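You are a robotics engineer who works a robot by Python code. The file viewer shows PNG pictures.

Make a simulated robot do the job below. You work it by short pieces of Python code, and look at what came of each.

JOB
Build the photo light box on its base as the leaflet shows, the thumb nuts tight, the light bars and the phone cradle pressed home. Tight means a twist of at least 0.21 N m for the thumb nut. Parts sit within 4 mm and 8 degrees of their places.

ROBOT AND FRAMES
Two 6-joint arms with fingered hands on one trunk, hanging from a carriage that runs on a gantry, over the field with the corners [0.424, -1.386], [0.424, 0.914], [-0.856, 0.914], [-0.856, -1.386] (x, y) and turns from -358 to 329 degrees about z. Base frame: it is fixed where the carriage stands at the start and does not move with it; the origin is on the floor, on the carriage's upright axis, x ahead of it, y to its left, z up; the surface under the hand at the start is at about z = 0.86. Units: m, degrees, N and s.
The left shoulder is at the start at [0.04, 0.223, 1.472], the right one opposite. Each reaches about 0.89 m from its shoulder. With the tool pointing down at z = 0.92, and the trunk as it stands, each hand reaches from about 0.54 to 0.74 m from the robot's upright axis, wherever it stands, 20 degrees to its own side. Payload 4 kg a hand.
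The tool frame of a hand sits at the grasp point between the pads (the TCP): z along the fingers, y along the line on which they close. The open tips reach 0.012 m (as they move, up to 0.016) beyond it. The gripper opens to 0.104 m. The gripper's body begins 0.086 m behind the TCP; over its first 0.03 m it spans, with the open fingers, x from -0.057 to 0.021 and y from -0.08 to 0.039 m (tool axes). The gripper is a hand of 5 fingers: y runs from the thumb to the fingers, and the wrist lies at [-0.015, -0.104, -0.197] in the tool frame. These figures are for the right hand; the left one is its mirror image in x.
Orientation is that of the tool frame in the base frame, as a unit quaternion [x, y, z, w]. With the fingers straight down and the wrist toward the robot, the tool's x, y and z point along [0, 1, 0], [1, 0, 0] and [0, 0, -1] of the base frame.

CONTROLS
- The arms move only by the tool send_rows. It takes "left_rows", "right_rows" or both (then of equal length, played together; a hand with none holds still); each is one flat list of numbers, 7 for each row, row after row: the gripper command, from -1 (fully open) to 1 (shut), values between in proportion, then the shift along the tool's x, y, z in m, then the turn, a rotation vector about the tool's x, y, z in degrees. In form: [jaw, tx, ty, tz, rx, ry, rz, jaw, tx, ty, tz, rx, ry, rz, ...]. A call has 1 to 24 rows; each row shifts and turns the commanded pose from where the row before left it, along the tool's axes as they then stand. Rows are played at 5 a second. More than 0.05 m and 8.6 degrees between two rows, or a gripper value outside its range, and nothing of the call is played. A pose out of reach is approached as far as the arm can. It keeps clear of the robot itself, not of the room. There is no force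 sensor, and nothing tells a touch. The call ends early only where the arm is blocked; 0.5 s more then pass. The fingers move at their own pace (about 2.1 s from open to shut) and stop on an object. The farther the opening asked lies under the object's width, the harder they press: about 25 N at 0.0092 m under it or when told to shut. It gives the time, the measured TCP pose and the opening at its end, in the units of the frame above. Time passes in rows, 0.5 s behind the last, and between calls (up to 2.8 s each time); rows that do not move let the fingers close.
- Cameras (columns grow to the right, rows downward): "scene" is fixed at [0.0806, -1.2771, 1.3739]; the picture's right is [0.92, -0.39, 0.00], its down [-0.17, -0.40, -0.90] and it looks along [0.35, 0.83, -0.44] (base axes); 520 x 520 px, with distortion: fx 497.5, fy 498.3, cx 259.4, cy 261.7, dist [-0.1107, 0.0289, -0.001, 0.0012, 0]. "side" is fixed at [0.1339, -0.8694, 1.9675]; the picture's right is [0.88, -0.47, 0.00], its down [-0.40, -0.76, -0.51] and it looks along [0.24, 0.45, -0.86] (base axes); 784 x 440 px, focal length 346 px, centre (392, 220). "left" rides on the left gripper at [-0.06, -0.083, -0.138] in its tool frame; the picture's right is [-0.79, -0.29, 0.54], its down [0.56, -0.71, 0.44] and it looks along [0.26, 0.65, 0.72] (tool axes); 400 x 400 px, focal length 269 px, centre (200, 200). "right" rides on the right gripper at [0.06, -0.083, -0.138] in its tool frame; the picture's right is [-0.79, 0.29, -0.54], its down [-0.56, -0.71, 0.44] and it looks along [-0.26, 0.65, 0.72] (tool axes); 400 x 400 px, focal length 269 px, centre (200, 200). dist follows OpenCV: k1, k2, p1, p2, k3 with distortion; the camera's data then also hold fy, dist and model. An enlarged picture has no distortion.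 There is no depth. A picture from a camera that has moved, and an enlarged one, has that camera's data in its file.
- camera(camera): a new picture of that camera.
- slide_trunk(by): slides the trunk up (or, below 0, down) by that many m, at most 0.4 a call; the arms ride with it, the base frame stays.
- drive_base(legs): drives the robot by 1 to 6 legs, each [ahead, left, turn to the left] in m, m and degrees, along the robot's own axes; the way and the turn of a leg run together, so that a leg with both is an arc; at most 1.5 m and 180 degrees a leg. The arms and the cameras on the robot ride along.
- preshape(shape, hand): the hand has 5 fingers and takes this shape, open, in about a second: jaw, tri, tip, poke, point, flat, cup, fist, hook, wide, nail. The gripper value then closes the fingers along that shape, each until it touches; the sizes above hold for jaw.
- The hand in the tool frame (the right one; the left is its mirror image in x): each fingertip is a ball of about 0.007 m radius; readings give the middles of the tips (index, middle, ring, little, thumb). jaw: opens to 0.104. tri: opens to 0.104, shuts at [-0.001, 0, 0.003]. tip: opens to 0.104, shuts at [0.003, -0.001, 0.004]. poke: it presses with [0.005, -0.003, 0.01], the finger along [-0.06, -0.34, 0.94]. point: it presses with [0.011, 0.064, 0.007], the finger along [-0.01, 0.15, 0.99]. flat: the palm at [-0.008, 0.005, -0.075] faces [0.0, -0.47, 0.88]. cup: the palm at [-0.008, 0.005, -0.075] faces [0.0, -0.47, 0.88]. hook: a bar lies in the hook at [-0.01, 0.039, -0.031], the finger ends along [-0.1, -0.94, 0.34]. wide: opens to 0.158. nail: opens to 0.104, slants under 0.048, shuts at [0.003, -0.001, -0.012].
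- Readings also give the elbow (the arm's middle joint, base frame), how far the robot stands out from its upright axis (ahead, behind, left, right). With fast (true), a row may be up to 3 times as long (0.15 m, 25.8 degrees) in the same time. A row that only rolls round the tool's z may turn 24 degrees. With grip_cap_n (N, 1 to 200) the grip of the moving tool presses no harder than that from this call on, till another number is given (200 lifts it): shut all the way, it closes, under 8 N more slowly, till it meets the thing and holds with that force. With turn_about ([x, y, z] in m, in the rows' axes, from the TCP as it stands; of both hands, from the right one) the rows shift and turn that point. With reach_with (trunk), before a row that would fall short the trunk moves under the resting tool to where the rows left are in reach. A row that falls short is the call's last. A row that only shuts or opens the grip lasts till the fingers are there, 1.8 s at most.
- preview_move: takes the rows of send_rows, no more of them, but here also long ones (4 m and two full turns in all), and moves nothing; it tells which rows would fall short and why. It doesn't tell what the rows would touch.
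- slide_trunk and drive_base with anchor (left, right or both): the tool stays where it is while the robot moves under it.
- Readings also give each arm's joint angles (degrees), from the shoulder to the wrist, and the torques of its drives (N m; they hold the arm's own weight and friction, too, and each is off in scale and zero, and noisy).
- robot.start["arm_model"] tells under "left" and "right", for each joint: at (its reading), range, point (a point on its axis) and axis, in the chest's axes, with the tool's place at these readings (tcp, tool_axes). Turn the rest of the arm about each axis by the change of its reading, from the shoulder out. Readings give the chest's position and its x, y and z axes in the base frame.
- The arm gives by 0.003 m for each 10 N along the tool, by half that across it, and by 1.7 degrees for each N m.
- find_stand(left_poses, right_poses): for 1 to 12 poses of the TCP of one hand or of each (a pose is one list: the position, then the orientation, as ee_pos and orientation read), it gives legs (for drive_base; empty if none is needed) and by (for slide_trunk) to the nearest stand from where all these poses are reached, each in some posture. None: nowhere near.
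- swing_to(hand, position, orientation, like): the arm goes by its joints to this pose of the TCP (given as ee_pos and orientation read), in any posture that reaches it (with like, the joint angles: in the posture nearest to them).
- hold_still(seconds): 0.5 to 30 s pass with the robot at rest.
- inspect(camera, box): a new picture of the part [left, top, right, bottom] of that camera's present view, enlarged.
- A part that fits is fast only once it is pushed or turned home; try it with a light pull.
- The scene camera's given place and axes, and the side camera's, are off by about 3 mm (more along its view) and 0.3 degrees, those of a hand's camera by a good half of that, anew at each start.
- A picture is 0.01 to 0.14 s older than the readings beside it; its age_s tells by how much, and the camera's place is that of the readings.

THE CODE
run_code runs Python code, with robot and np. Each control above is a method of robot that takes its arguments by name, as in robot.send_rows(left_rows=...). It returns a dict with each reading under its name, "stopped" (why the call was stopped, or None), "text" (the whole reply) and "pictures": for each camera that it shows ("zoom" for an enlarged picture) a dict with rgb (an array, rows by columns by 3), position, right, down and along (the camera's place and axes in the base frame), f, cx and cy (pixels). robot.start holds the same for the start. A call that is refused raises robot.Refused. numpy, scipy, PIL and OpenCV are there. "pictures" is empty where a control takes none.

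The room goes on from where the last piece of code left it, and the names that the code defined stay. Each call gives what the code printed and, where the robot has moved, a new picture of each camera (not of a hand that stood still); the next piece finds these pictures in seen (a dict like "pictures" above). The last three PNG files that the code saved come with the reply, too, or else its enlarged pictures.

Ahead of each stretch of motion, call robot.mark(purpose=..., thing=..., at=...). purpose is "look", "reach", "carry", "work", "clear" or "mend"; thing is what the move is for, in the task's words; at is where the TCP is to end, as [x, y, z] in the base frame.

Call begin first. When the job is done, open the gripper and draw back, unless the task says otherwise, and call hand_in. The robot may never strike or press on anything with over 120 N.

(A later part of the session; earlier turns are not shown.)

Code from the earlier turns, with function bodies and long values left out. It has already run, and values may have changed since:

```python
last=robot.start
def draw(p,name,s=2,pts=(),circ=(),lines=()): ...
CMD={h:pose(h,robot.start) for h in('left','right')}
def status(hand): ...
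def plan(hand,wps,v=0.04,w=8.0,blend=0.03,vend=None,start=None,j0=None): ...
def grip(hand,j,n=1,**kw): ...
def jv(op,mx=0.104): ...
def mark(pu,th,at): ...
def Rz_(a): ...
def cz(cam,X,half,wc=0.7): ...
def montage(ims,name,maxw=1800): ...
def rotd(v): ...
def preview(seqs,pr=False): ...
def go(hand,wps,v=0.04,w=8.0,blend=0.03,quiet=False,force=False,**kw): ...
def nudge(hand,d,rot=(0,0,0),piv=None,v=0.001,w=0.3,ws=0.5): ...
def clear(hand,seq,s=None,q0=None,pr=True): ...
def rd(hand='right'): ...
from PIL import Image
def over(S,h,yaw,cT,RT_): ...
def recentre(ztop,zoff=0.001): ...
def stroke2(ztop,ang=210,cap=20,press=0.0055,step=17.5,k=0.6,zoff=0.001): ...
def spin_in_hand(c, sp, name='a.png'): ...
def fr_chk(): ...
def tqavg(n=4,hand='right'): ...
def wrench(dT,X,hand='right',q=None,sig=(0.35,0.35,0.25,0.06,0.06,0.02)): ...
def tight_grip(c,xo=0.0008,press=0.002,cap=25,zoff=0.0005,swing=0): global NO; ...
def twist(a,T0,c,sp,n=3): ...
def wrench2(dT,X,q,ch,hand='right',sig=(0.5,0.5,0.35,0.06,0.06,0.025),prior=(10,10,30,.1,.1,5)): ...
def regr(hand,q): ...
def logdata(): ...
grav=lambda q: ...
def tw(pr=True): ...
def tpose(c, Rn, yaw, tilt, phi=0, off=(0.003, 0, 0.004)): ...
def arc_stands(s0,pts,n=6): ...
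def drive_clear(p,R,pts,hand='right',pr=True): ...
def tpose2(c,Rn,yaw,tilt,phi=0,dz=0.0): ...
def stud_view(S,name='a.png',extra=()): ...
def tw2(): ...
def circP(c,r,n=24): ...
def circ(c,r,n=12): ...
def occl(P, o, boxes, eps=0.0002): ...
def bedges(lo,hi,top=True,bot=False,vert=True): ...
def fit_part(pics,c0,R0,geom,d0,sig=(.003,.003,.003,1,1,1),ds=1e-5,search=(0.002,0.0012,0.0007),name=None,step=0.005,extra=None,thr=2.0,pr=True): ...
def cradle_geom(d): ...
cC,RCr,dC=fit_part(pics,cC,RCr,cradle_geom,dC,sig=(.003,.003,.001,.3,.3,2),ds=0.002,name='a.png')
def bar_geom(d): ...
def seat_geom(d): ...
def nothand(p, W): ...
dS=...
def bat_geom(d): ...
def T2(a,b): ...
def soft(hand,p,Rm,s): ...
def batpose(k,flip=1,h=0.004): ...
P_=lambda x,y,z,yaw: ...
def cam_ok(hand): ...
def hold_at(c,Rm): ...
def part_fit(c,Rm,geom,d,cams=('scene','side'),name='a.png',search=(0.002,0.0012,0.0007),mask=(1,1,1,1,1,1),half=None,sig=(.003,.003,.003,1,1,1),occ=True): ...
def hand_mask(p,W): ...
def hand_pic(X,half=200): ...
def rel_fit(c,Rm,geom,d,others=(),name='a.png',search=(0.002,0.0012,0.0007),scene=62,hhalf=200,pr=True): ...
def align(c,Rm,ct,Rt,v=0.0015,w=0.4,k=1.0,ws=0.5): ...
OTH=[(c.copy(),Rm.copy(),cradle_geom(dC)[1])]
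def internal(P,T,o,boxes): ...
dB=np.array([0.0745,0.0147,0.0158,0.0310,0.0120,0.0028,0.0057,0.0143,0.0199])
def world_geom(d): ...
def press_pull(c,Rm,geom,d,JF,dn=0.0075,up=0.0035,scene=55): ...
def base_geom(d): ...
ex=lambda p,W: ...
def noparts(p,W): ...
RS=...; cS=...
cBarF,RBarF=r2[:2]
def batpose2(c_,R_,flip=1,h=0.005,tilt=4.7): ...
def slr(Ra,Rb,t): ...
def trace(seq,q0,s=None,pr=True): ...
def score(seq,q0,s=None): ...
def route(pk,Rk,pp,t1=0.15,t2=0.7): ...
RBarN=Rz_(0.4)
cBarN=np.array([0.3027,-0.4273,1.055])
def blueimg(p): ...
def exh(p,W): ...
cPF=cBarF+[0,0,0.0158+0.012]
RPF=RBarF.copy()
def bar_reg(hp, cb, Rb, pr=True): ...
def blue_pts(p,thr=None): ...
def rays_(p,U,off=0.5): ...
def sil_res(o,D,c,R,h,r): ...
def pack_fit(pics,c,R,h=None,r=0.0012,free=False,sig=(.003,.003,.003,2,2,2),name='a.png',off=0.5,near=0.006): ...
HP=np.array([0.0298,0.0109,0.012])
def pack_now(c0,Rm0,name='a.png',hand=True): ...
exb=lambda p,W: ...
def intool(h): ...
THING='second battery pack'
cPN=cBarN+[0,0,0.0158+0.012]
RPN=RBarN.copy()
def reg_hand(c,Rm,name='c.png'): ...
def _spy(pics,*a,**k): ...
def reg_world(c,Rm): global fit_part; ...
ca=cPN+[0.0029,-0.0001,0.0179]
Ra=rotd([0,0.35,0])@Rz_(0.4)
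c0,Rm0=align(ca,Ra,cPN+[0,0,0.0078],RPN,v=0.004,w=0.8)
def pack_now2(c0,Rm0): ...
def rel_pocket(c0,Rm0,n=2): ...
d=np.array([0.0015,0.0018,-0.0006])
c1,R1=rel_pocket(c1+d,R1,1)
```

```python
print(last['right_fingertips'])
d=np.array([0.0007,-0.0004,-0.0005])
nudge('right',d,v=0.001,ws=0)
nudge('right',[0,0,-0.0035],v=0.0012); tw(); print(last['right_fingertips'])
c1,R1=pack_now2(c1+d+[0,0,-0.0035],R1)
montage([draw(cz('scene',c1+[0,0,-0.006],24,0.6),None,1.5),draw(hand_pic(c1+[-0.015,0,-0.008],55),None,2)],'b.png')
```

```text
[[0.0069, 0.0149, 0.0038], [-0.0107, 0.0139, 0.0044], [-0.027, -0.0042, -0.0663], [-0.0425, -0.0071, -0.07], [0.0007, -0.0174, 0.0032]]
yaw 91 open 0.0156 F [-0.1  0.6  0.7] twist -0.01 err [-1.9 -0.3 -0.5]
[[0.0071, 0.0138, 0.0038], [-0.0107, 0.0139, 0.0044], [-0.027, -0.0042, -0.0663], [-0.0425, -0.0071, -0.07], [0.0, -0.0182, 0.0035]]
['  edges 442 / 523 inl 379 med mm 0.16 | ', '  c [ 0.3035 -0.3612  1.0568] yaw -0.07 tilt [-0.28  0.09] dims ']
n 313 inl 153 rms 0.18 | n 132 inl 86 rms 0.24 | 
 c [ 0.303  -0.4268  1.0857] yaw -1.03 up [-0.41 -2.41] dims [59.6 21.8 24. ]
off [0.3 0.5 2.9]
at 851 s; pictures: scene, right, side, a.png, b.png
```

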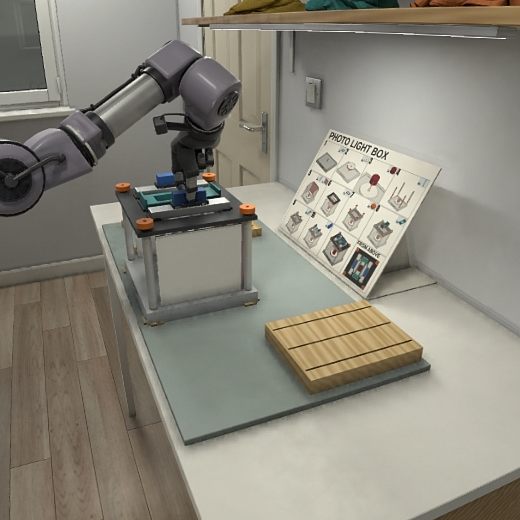

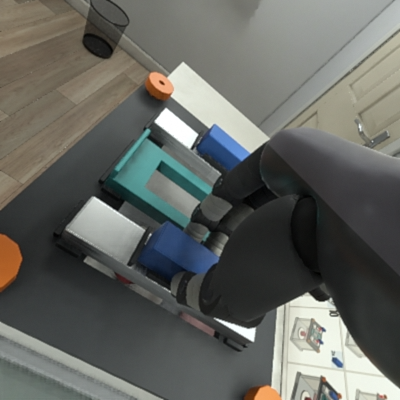

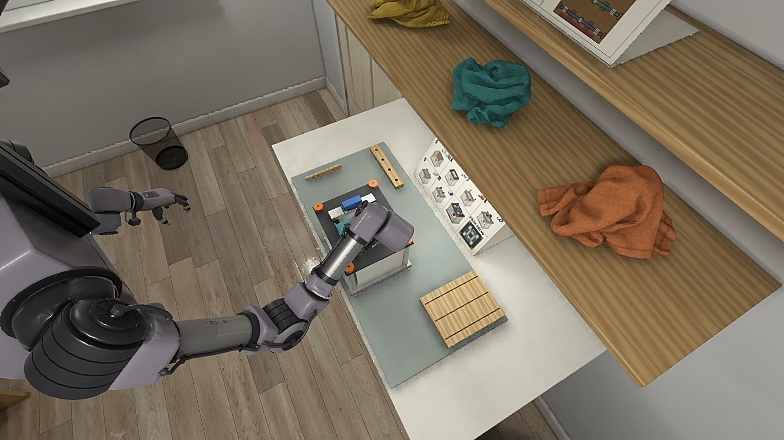

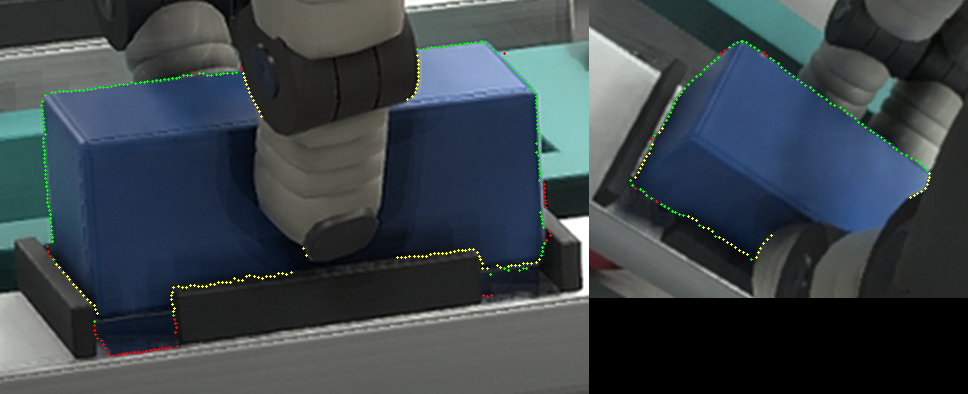

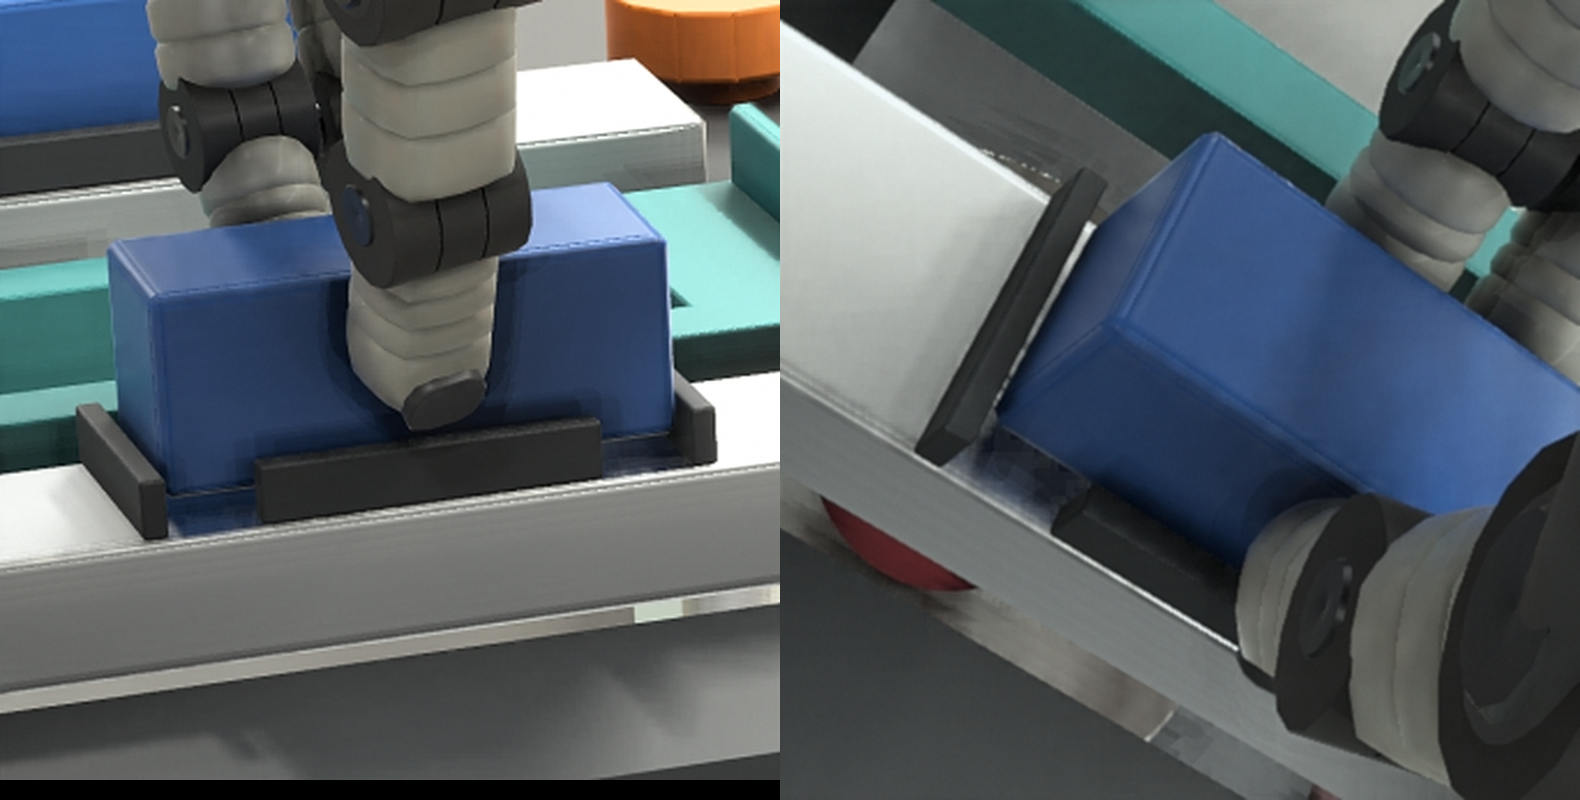

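```python
nudge('right',[0,-0.0002,-0.0036],v=0.0012,ws=0); tw()
p_,R_=CMD['right']
mark('clear',THING,[p_[0],p_[1],1.135])
grip('right',jv(0.036),1,grip_cap_n=200); tw(); print(last['right_fingertips'])
if last['right_opening']>0.032:
    go('right',[(p_+[0,0,0.02],R_,None,0.012),([p_[0]-0.003,p_[1]-0.002,1.135],R_,None,0.02)],quiet=True); status('right')
c1,R1=pack_now2(cPN,RPN)
draw(cz('scene',cPN+[0,0.03,-0.006],50,0.6),'b.png',2)
```

```text
yaw 91 open 0.0156 F [ 0.1  1.4 -1.2] twist 0.07 err [-0.6  0.7  0.4]
right pos [ 0.3017 -0.424   1.0911] err mm [-0.1  1.7 -1.3] rot err [-0.21  0.13  0.06] open 0.0348 | stop None t 854.0
  q [25.7, 6.9, 0.0, 91.4, 45.6, -99.4, -59.6] tq [16.23, 2.28, 0.23, 7.38, 0.07, 0.35, 0.01] chest [-0.2798, -0.4085, 1.499]
yaw 91 open 0.0348 F [-0.1 -0.   0.3] twist -0.02 err [-0.1  1.7 -1.3]
[[0.0079, 0.0252, 0.0038], [-0.01, 0.0245, 0.0041], [-0.0261, -0.0074, -0.0561], [-0.0416, -0.0102, -0.0626], [-0.0001, -0.0256, 0.0029]]
right pos [ 0.299  -0.4263  1.1347] err mm [ 0.2  1.4 -0.3] rot err [-0.21  0.02 -0.05] open 0.0348 | stop None t 855.2
  q [27.3, 7.8, 0.0, 97.0, 47.6, -104.5, -54.4] tq [16.52, 2.6, 0.22, 7.01, 0.13, 0.35, 0.06] chest [-0.2797, -0.4085, 1.499]
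['  edges 508 / 585 inl 466 med mm 0.12 | ', '  c [ 0.303  -0.3626  1.0573] yaw -0.09 tilt [-0.26 -0.32] dims ']
n 354 inl 189 rms 0.19 | n 151 inl 100 rms 0.21 | 
 c [ 0.3036 -0.4257  1.0829] yaw 0.13 up [-0.15 -1.7 ] dims [59.6 21.8 24. ]
off [0.9 1.6 0.1]
at 855 s; pictures: scene, right, side, a.png, b.png
```

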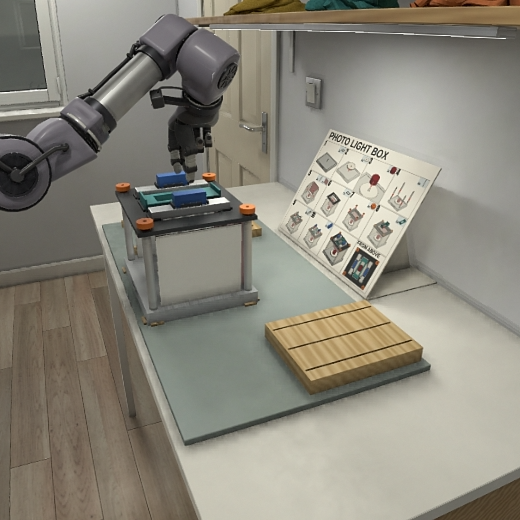

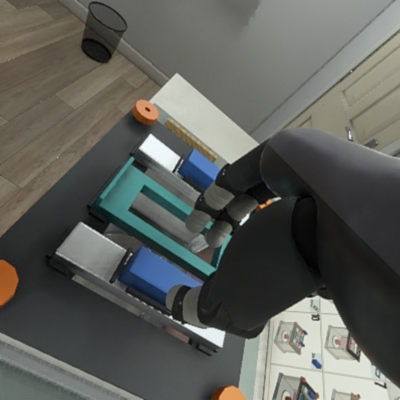

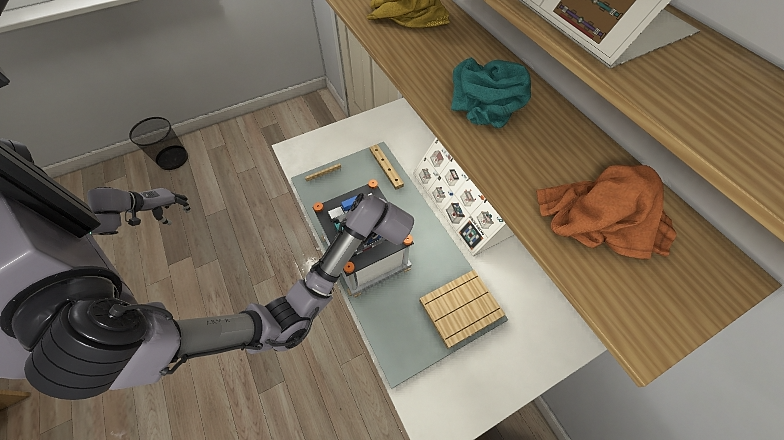

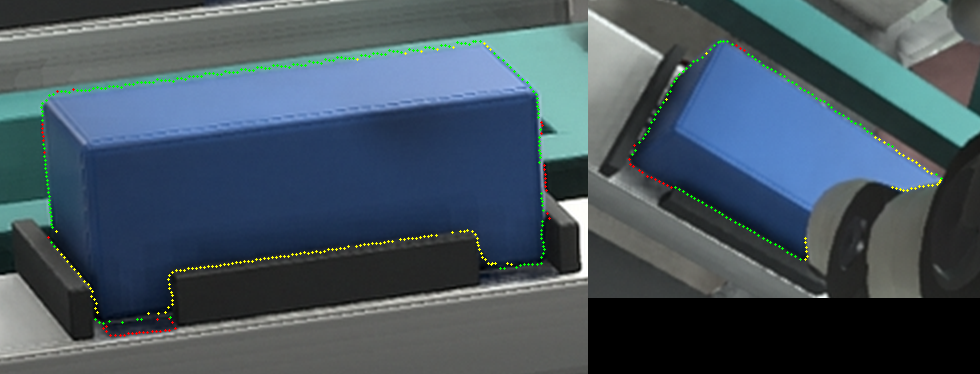

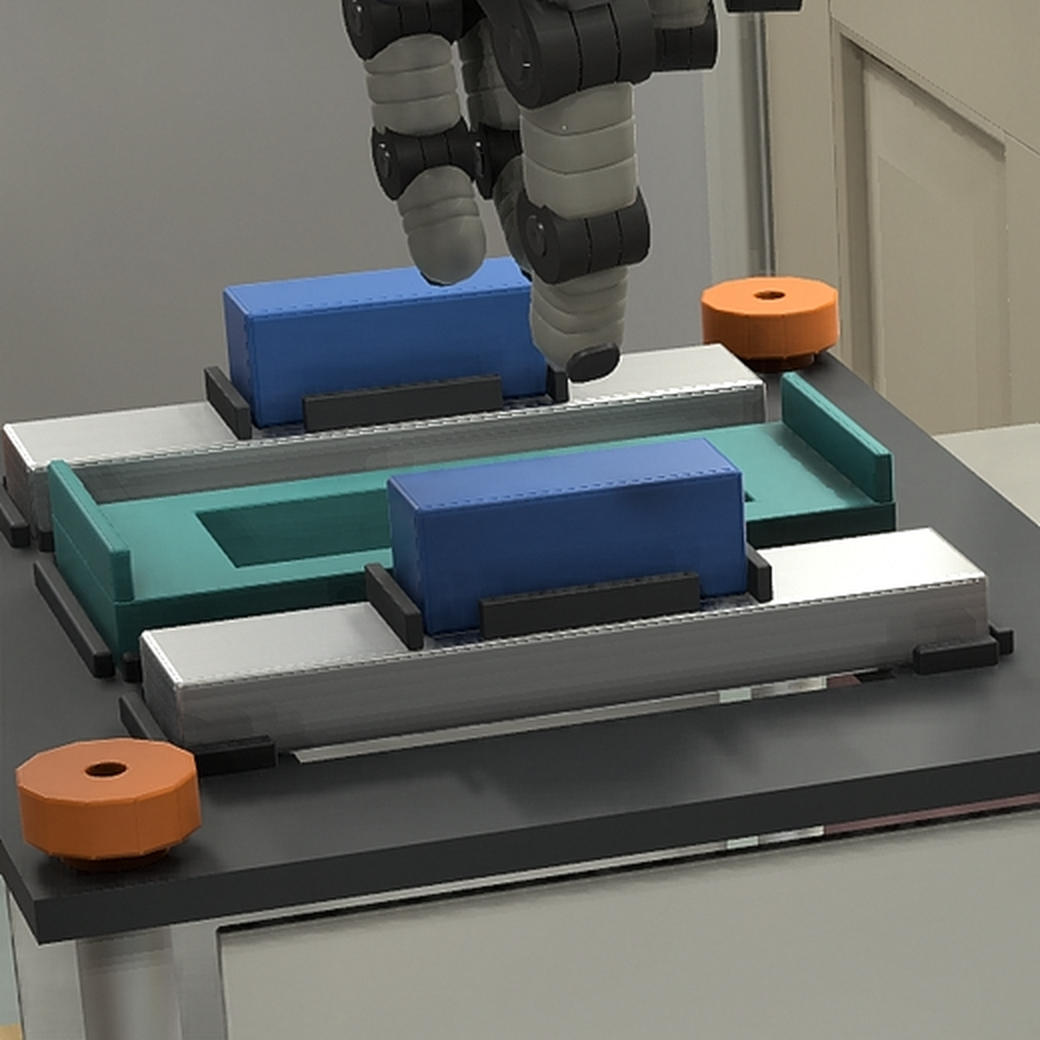

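```python
p0,R0_=CMD['right']; q0=np.array(last['right_joint angles'])
for tgt in ([0.17,-0.60,1.14],[0.19,-0.62,1.14],[0.21,-0.62,1.14],[0.23,-0.64,1.14],[0.26,-0.64,1.14]):
    W=[(np.array(tgt),R0_,jv(0.06))]
    sq=plan('right',W,v=0.035); sc=score(sq,q0); print(tgt,np.round(sc,2))
    if sc[0]>0.14 and sc[1]>10 and sc[2]<0.001: break
a=clear('right',sq,q0=q0); r=preview({'right':sq},pr=True)
if 'every row' in r['text'] and a[0]>0.03:
    mark('clear','photo light box',tgt)
    go('right',W,v=0.035)
```

```text
[0.17, -0.6, 1.14] [ 0.12 10.69  0.   13.28  8.  ]
[0.19, -0.62, 1.14] [ 0.13 10.8   0.   12.77  8.  ]
[0.21, -0.62, 1.14] [ 0.17 10.86  0.   10.42  8.  ]
  clear {} mg 11 cond 0.17 e 0.0 q [ -5  62 117  93 -70 -52]
every row is in reach
right fingertips at the last pose, as now bent (base frame): [[0.201, -0.594, 1.138], [0.219, -0.594, 1.138], [0.235, -0.629, 1.196], [0.251, -0.632, 1.203], [0.21, -0.645, 1.136]]
verify right rows 8 margin 10.9 err 0.0 min|q6| 70 max step 10 end q [ -5.  62.   0. 117.  93. -70. -52.]
right pos [ 0.2081 -0.6191  1.1414] err mm [-1.9  0.9  1.4] rot err [-0.21  0.02 -0.05] open 0.0588 | stop None t 857.2
  q [-5.6, 62.5, 0.0, 118.0, 93.1, -70.1, -51.1] tq [7.72, 13.01, 0.28, 3.62, -0.12, 0.54, -0.04] chest [-0.2797, -0.4084, 1.499]
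at 857 s; pictures: scene, right, side
```

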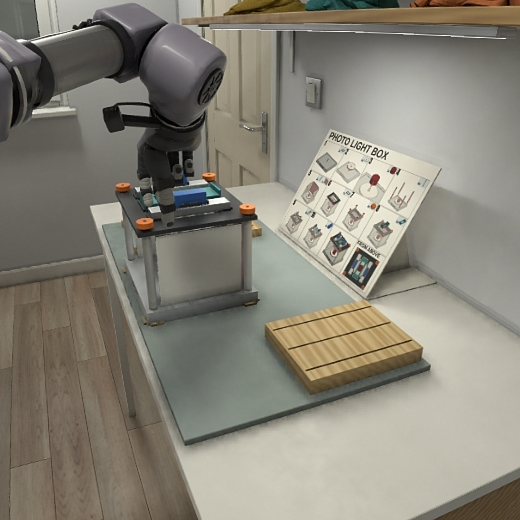

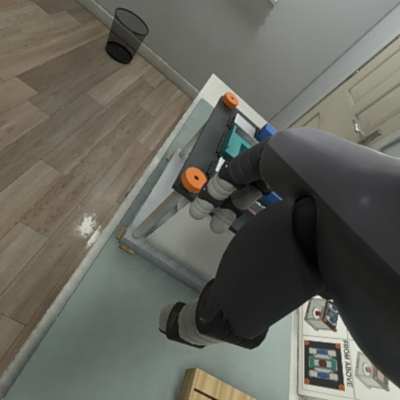

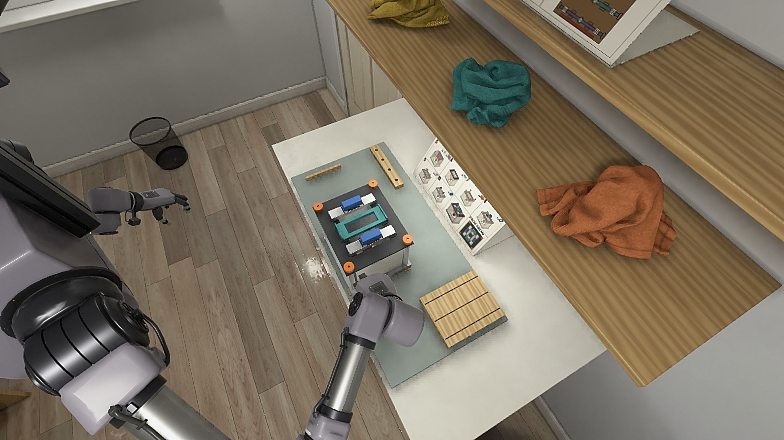

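```python
ps=cz('side',np.array([0.3027,-0.3614,1.04]),62,0.6)
draw(ps,'a.png',1.8)
def exo(skip):
    return lambda p,W:np.all([~occl((W-c_)@R__,R__.T@(p['position']-c_),B,eps=-0.0003) for i,(c_,R__,B) in enumerate(OTH) if i!=skip],0)
if len(OTH)==4: OTH.append((cPN,RPN,[(-HP,HP)]))
print('frame'); fit_part([ps],cS,RS,seat_geom,dS,mask=(1,1,0,0,0,1),extra=exo(-1))
print('cradle',np.round(OTH[0][0],4)); fit_part([cz('side',OTH[0][0],36,0.6)],OTH[0][0],OTH[0][1],cradle_geom,dC,mask=(1,1,0,0,0,1),extra=exo(0))
for i,(c_,R__) in ((1,(cBarF,RBarF)),(2,(cBarN,RBarN))):
    print('bar',np.round(c_,4)); fit_part([cz('side',c_,36,0.6)],c_,R__,bar_geom,dB,mask=(1,1,0,0,0,1),extra=exo(i))
for c_,R__ in ((cPF,RPF),(cPN,RPN)):
    c,R,_=pack_fit([cz('side',c_,20,0.6),cz('scene',c_,30,0.6)],c_,R__,name=None,sig=(.003,.003,.002,1,1,2)); print('pack off',np.round((c-c_)*1e3,1))
a=robot.inspect(camera='scene',box=[270,120,450,300])['pictures']['zoom']
Image.fromarray(a['rgb']).resize((1100,1100),Image.LANCZOS).save('b.png')
c=robot.inspect(camera='scene',box=[105,170,270,335])['pictures']['zoom']
Image.fromarray(c['rgb']).resize((1000,1000),Image.LANCZOS).save('c.png')
```

```text
frame
  edges 435 / 446 inl 400 med mm 0.11 | 
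  c [ 0.302  -0.3613  1.055 ] yaw 0.04 tilt [-0.    0.02] dims 
cradle [ 0.3029 -0.361   1.0548]
  edges 247 / 247 inl 240 med mm 0.06 | 
  c [ 0.3028 -0.3609  1.0548] yaw 0.38 tilt [ 0.01 -0.09] dims 
bar [ 0.3026 -0.2952  1.055 ]
  edges 99 / 106 inl 97 med mm 0.14 | 
  c [ 0.3027 -0.2951  1.055 ] yaw -0.46 tilt [0. 0.] dims 
bar [ 0.3027 -0.4273  1.055 ]
  edges 105 / 105 inl 103 med mm 0.14 | 
  c [ 0.3028 -0.427   1.055 ] yaw 0.16 tilt [0. 0.] dims 
n 299 inl 215 rms 0.12 | n 123 inl 40 rms 0.20 | 
 c [ 0.3034 -0.294   1.0819] yaw 0.02 up [ 0.79 -0.6 ] dims [59.6 21.8 24. ]
pack off [ 0.8  1.2 -0.9]
n 305 inl 219 rms 0.13 | n 425 inl 217 rms 0.18 | 
 c [ 0.3033 -0.4265  1.083 ] yaw 0.15 up [ 0.29 -0.92] dims [59.6 21.8 24. ]
pack off [0.6 0.8 0.2]
at 857 s; pictures: a.png, b.png, c.png
```

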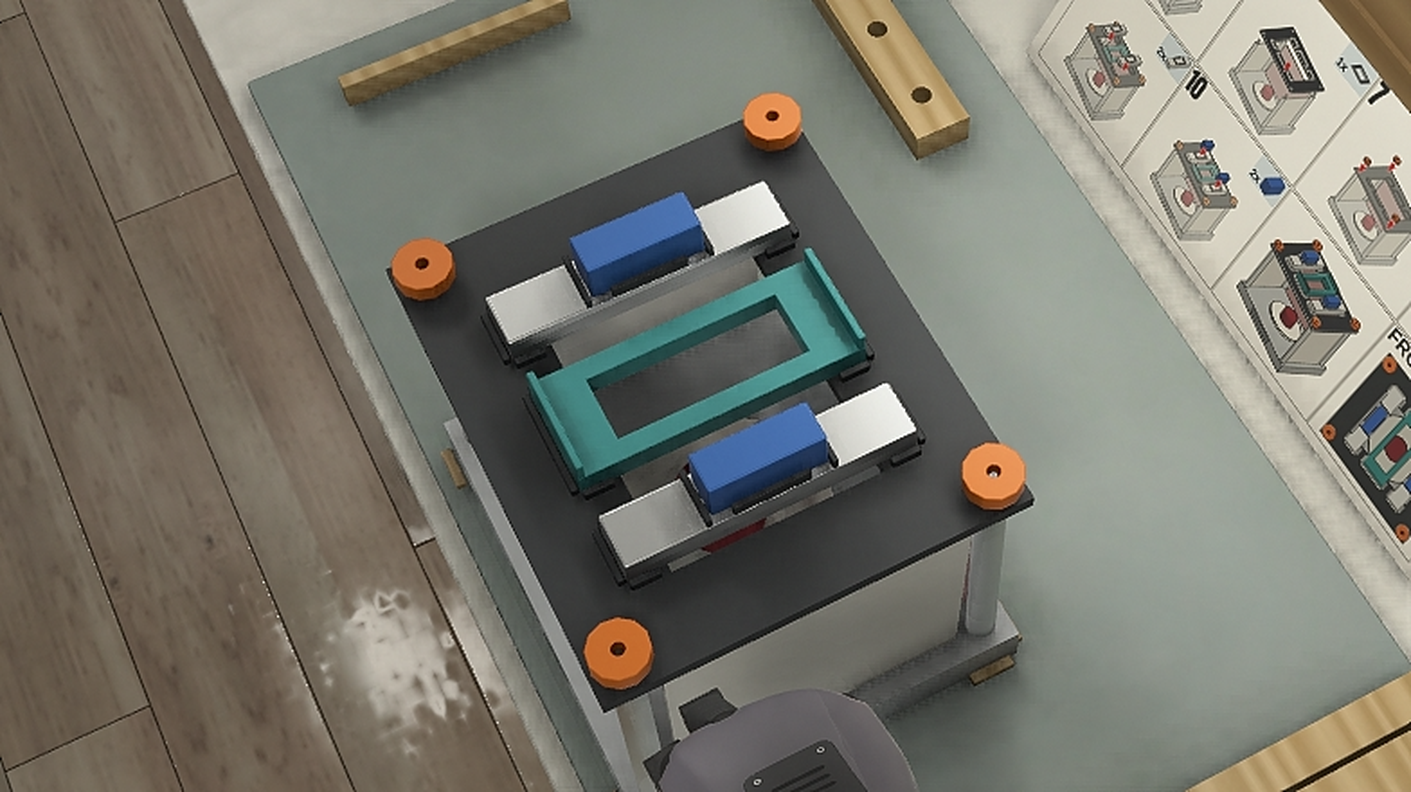

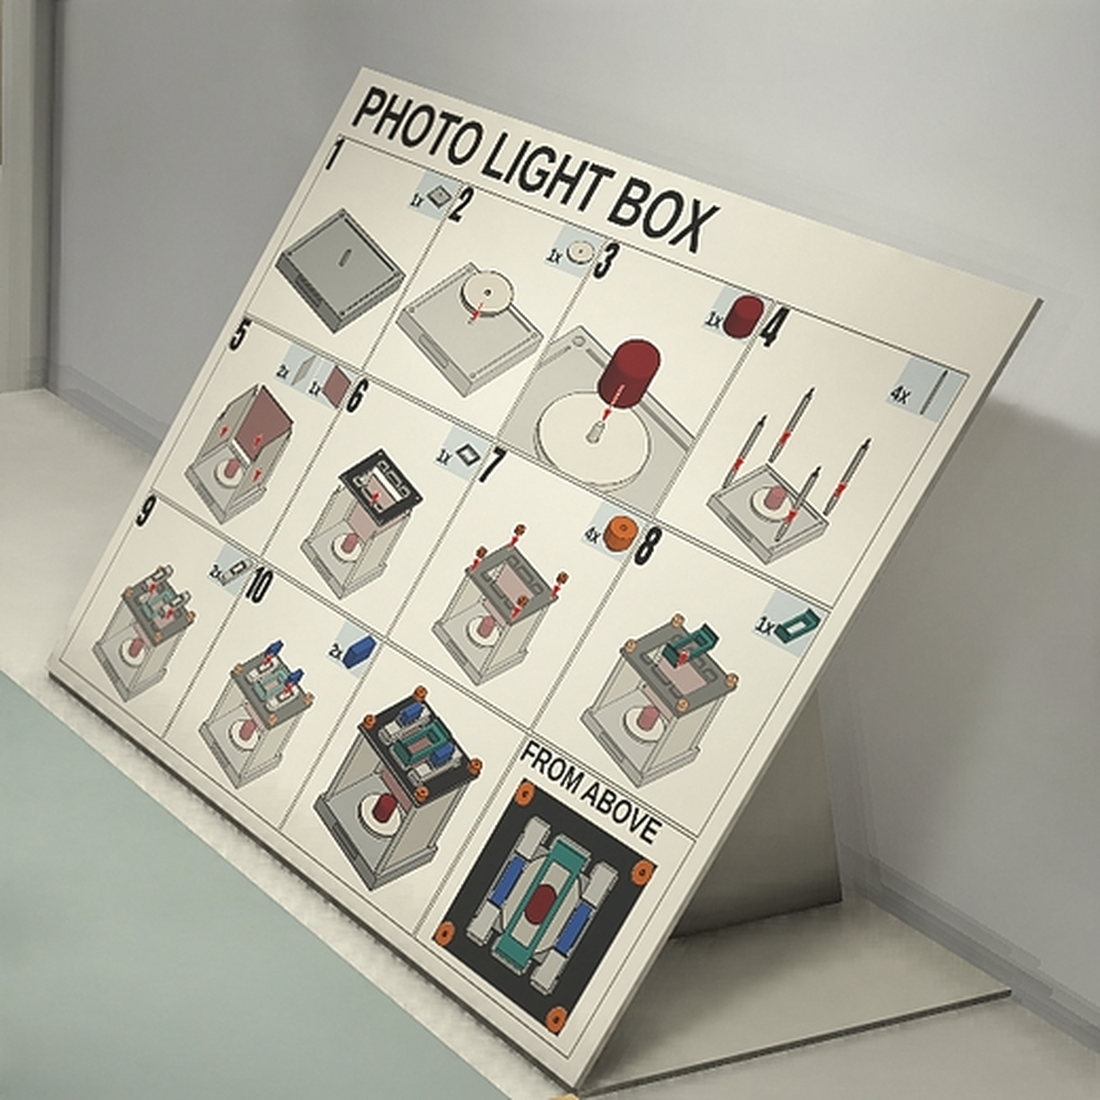

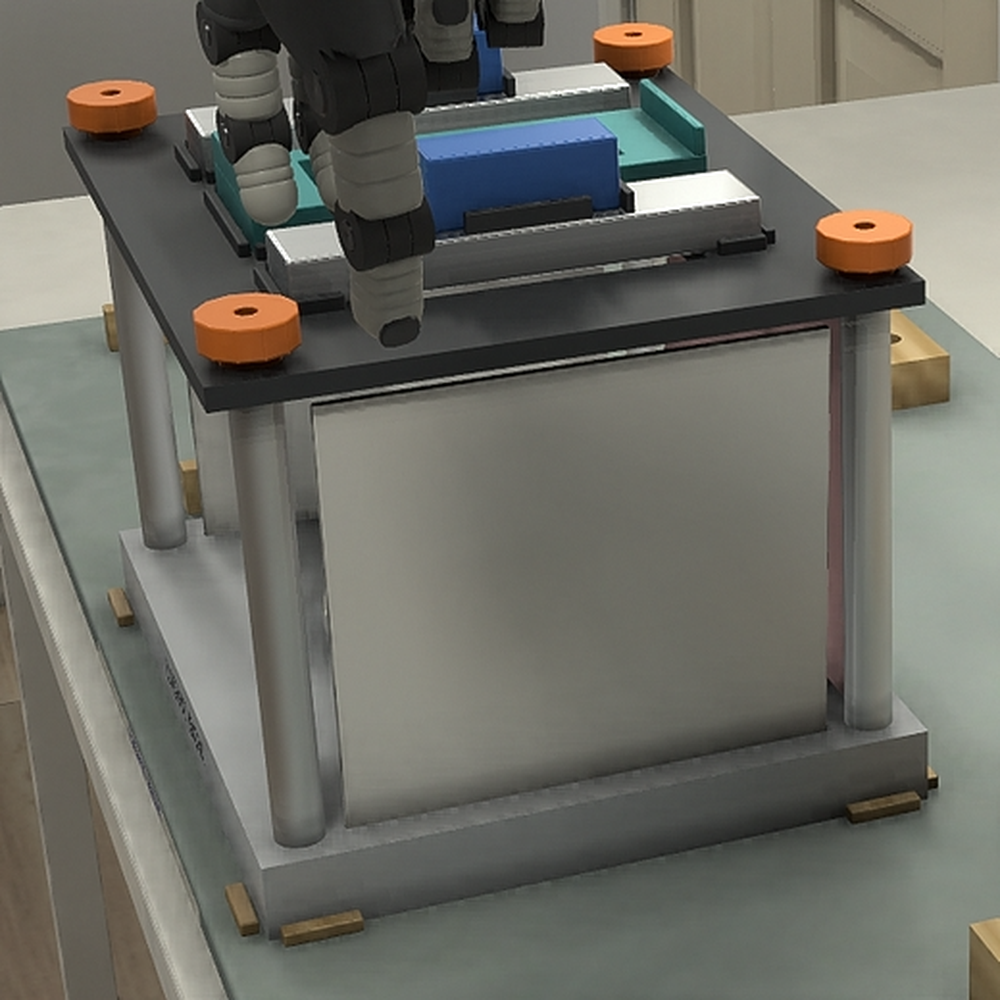

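```python
ims=[]
for bx in ([135,212,157,234],[237,198,259,220],[112,177,134,199],[198,166,220,188]):
    a=robot.inspect(camera='scene',box=bx)['pictures']['zoom']; ims.append(Image.fromarray(a['rgb']).resize((440,440),Image.LANCZOS))
montage(ims,'a.png')
status('right'); status('left')
```

```text
right pos [ 0.2081 -0.6191  1.1414] err mm [-1.9  0.9  1.4] rot err [-0.21  0.02 -0.05] open 0.0588 | stop None t 857.2
  q [-5.6, 62.5, 0.0, 118.0, 93.1, -70.1, -51.1] tq [7.72, 13.01, 0.28, 3.62, -0.12, 0.54, -0.04] chest [-0.2797, -0.4084, 1.499]
left pos [-0.2259  0.024   0.9552] err mm [-1.2  4.3  0. ] rot err [-0.14 -0.03 -0.57] open 0.0502 | stop None t 857.2
  q [-57.2, 34.5, 0.0, 116.5, -10.2, -25.0, 47.4] tq [-3.56, 3.77, -1.28, 7.54, -0.77, 0.28, 0.03] chest [-0.2797, -0.4084, 1.499]
at 857 s; pictures: a.png
```

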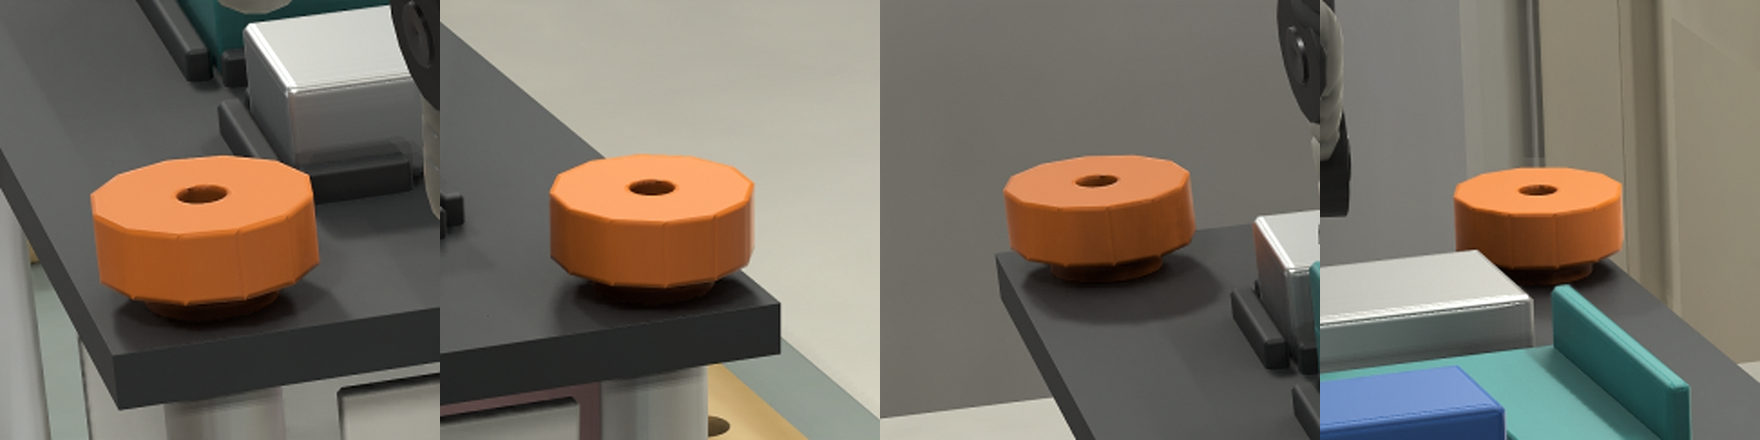

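Request:
hand_in()

```text
Handed in.
```

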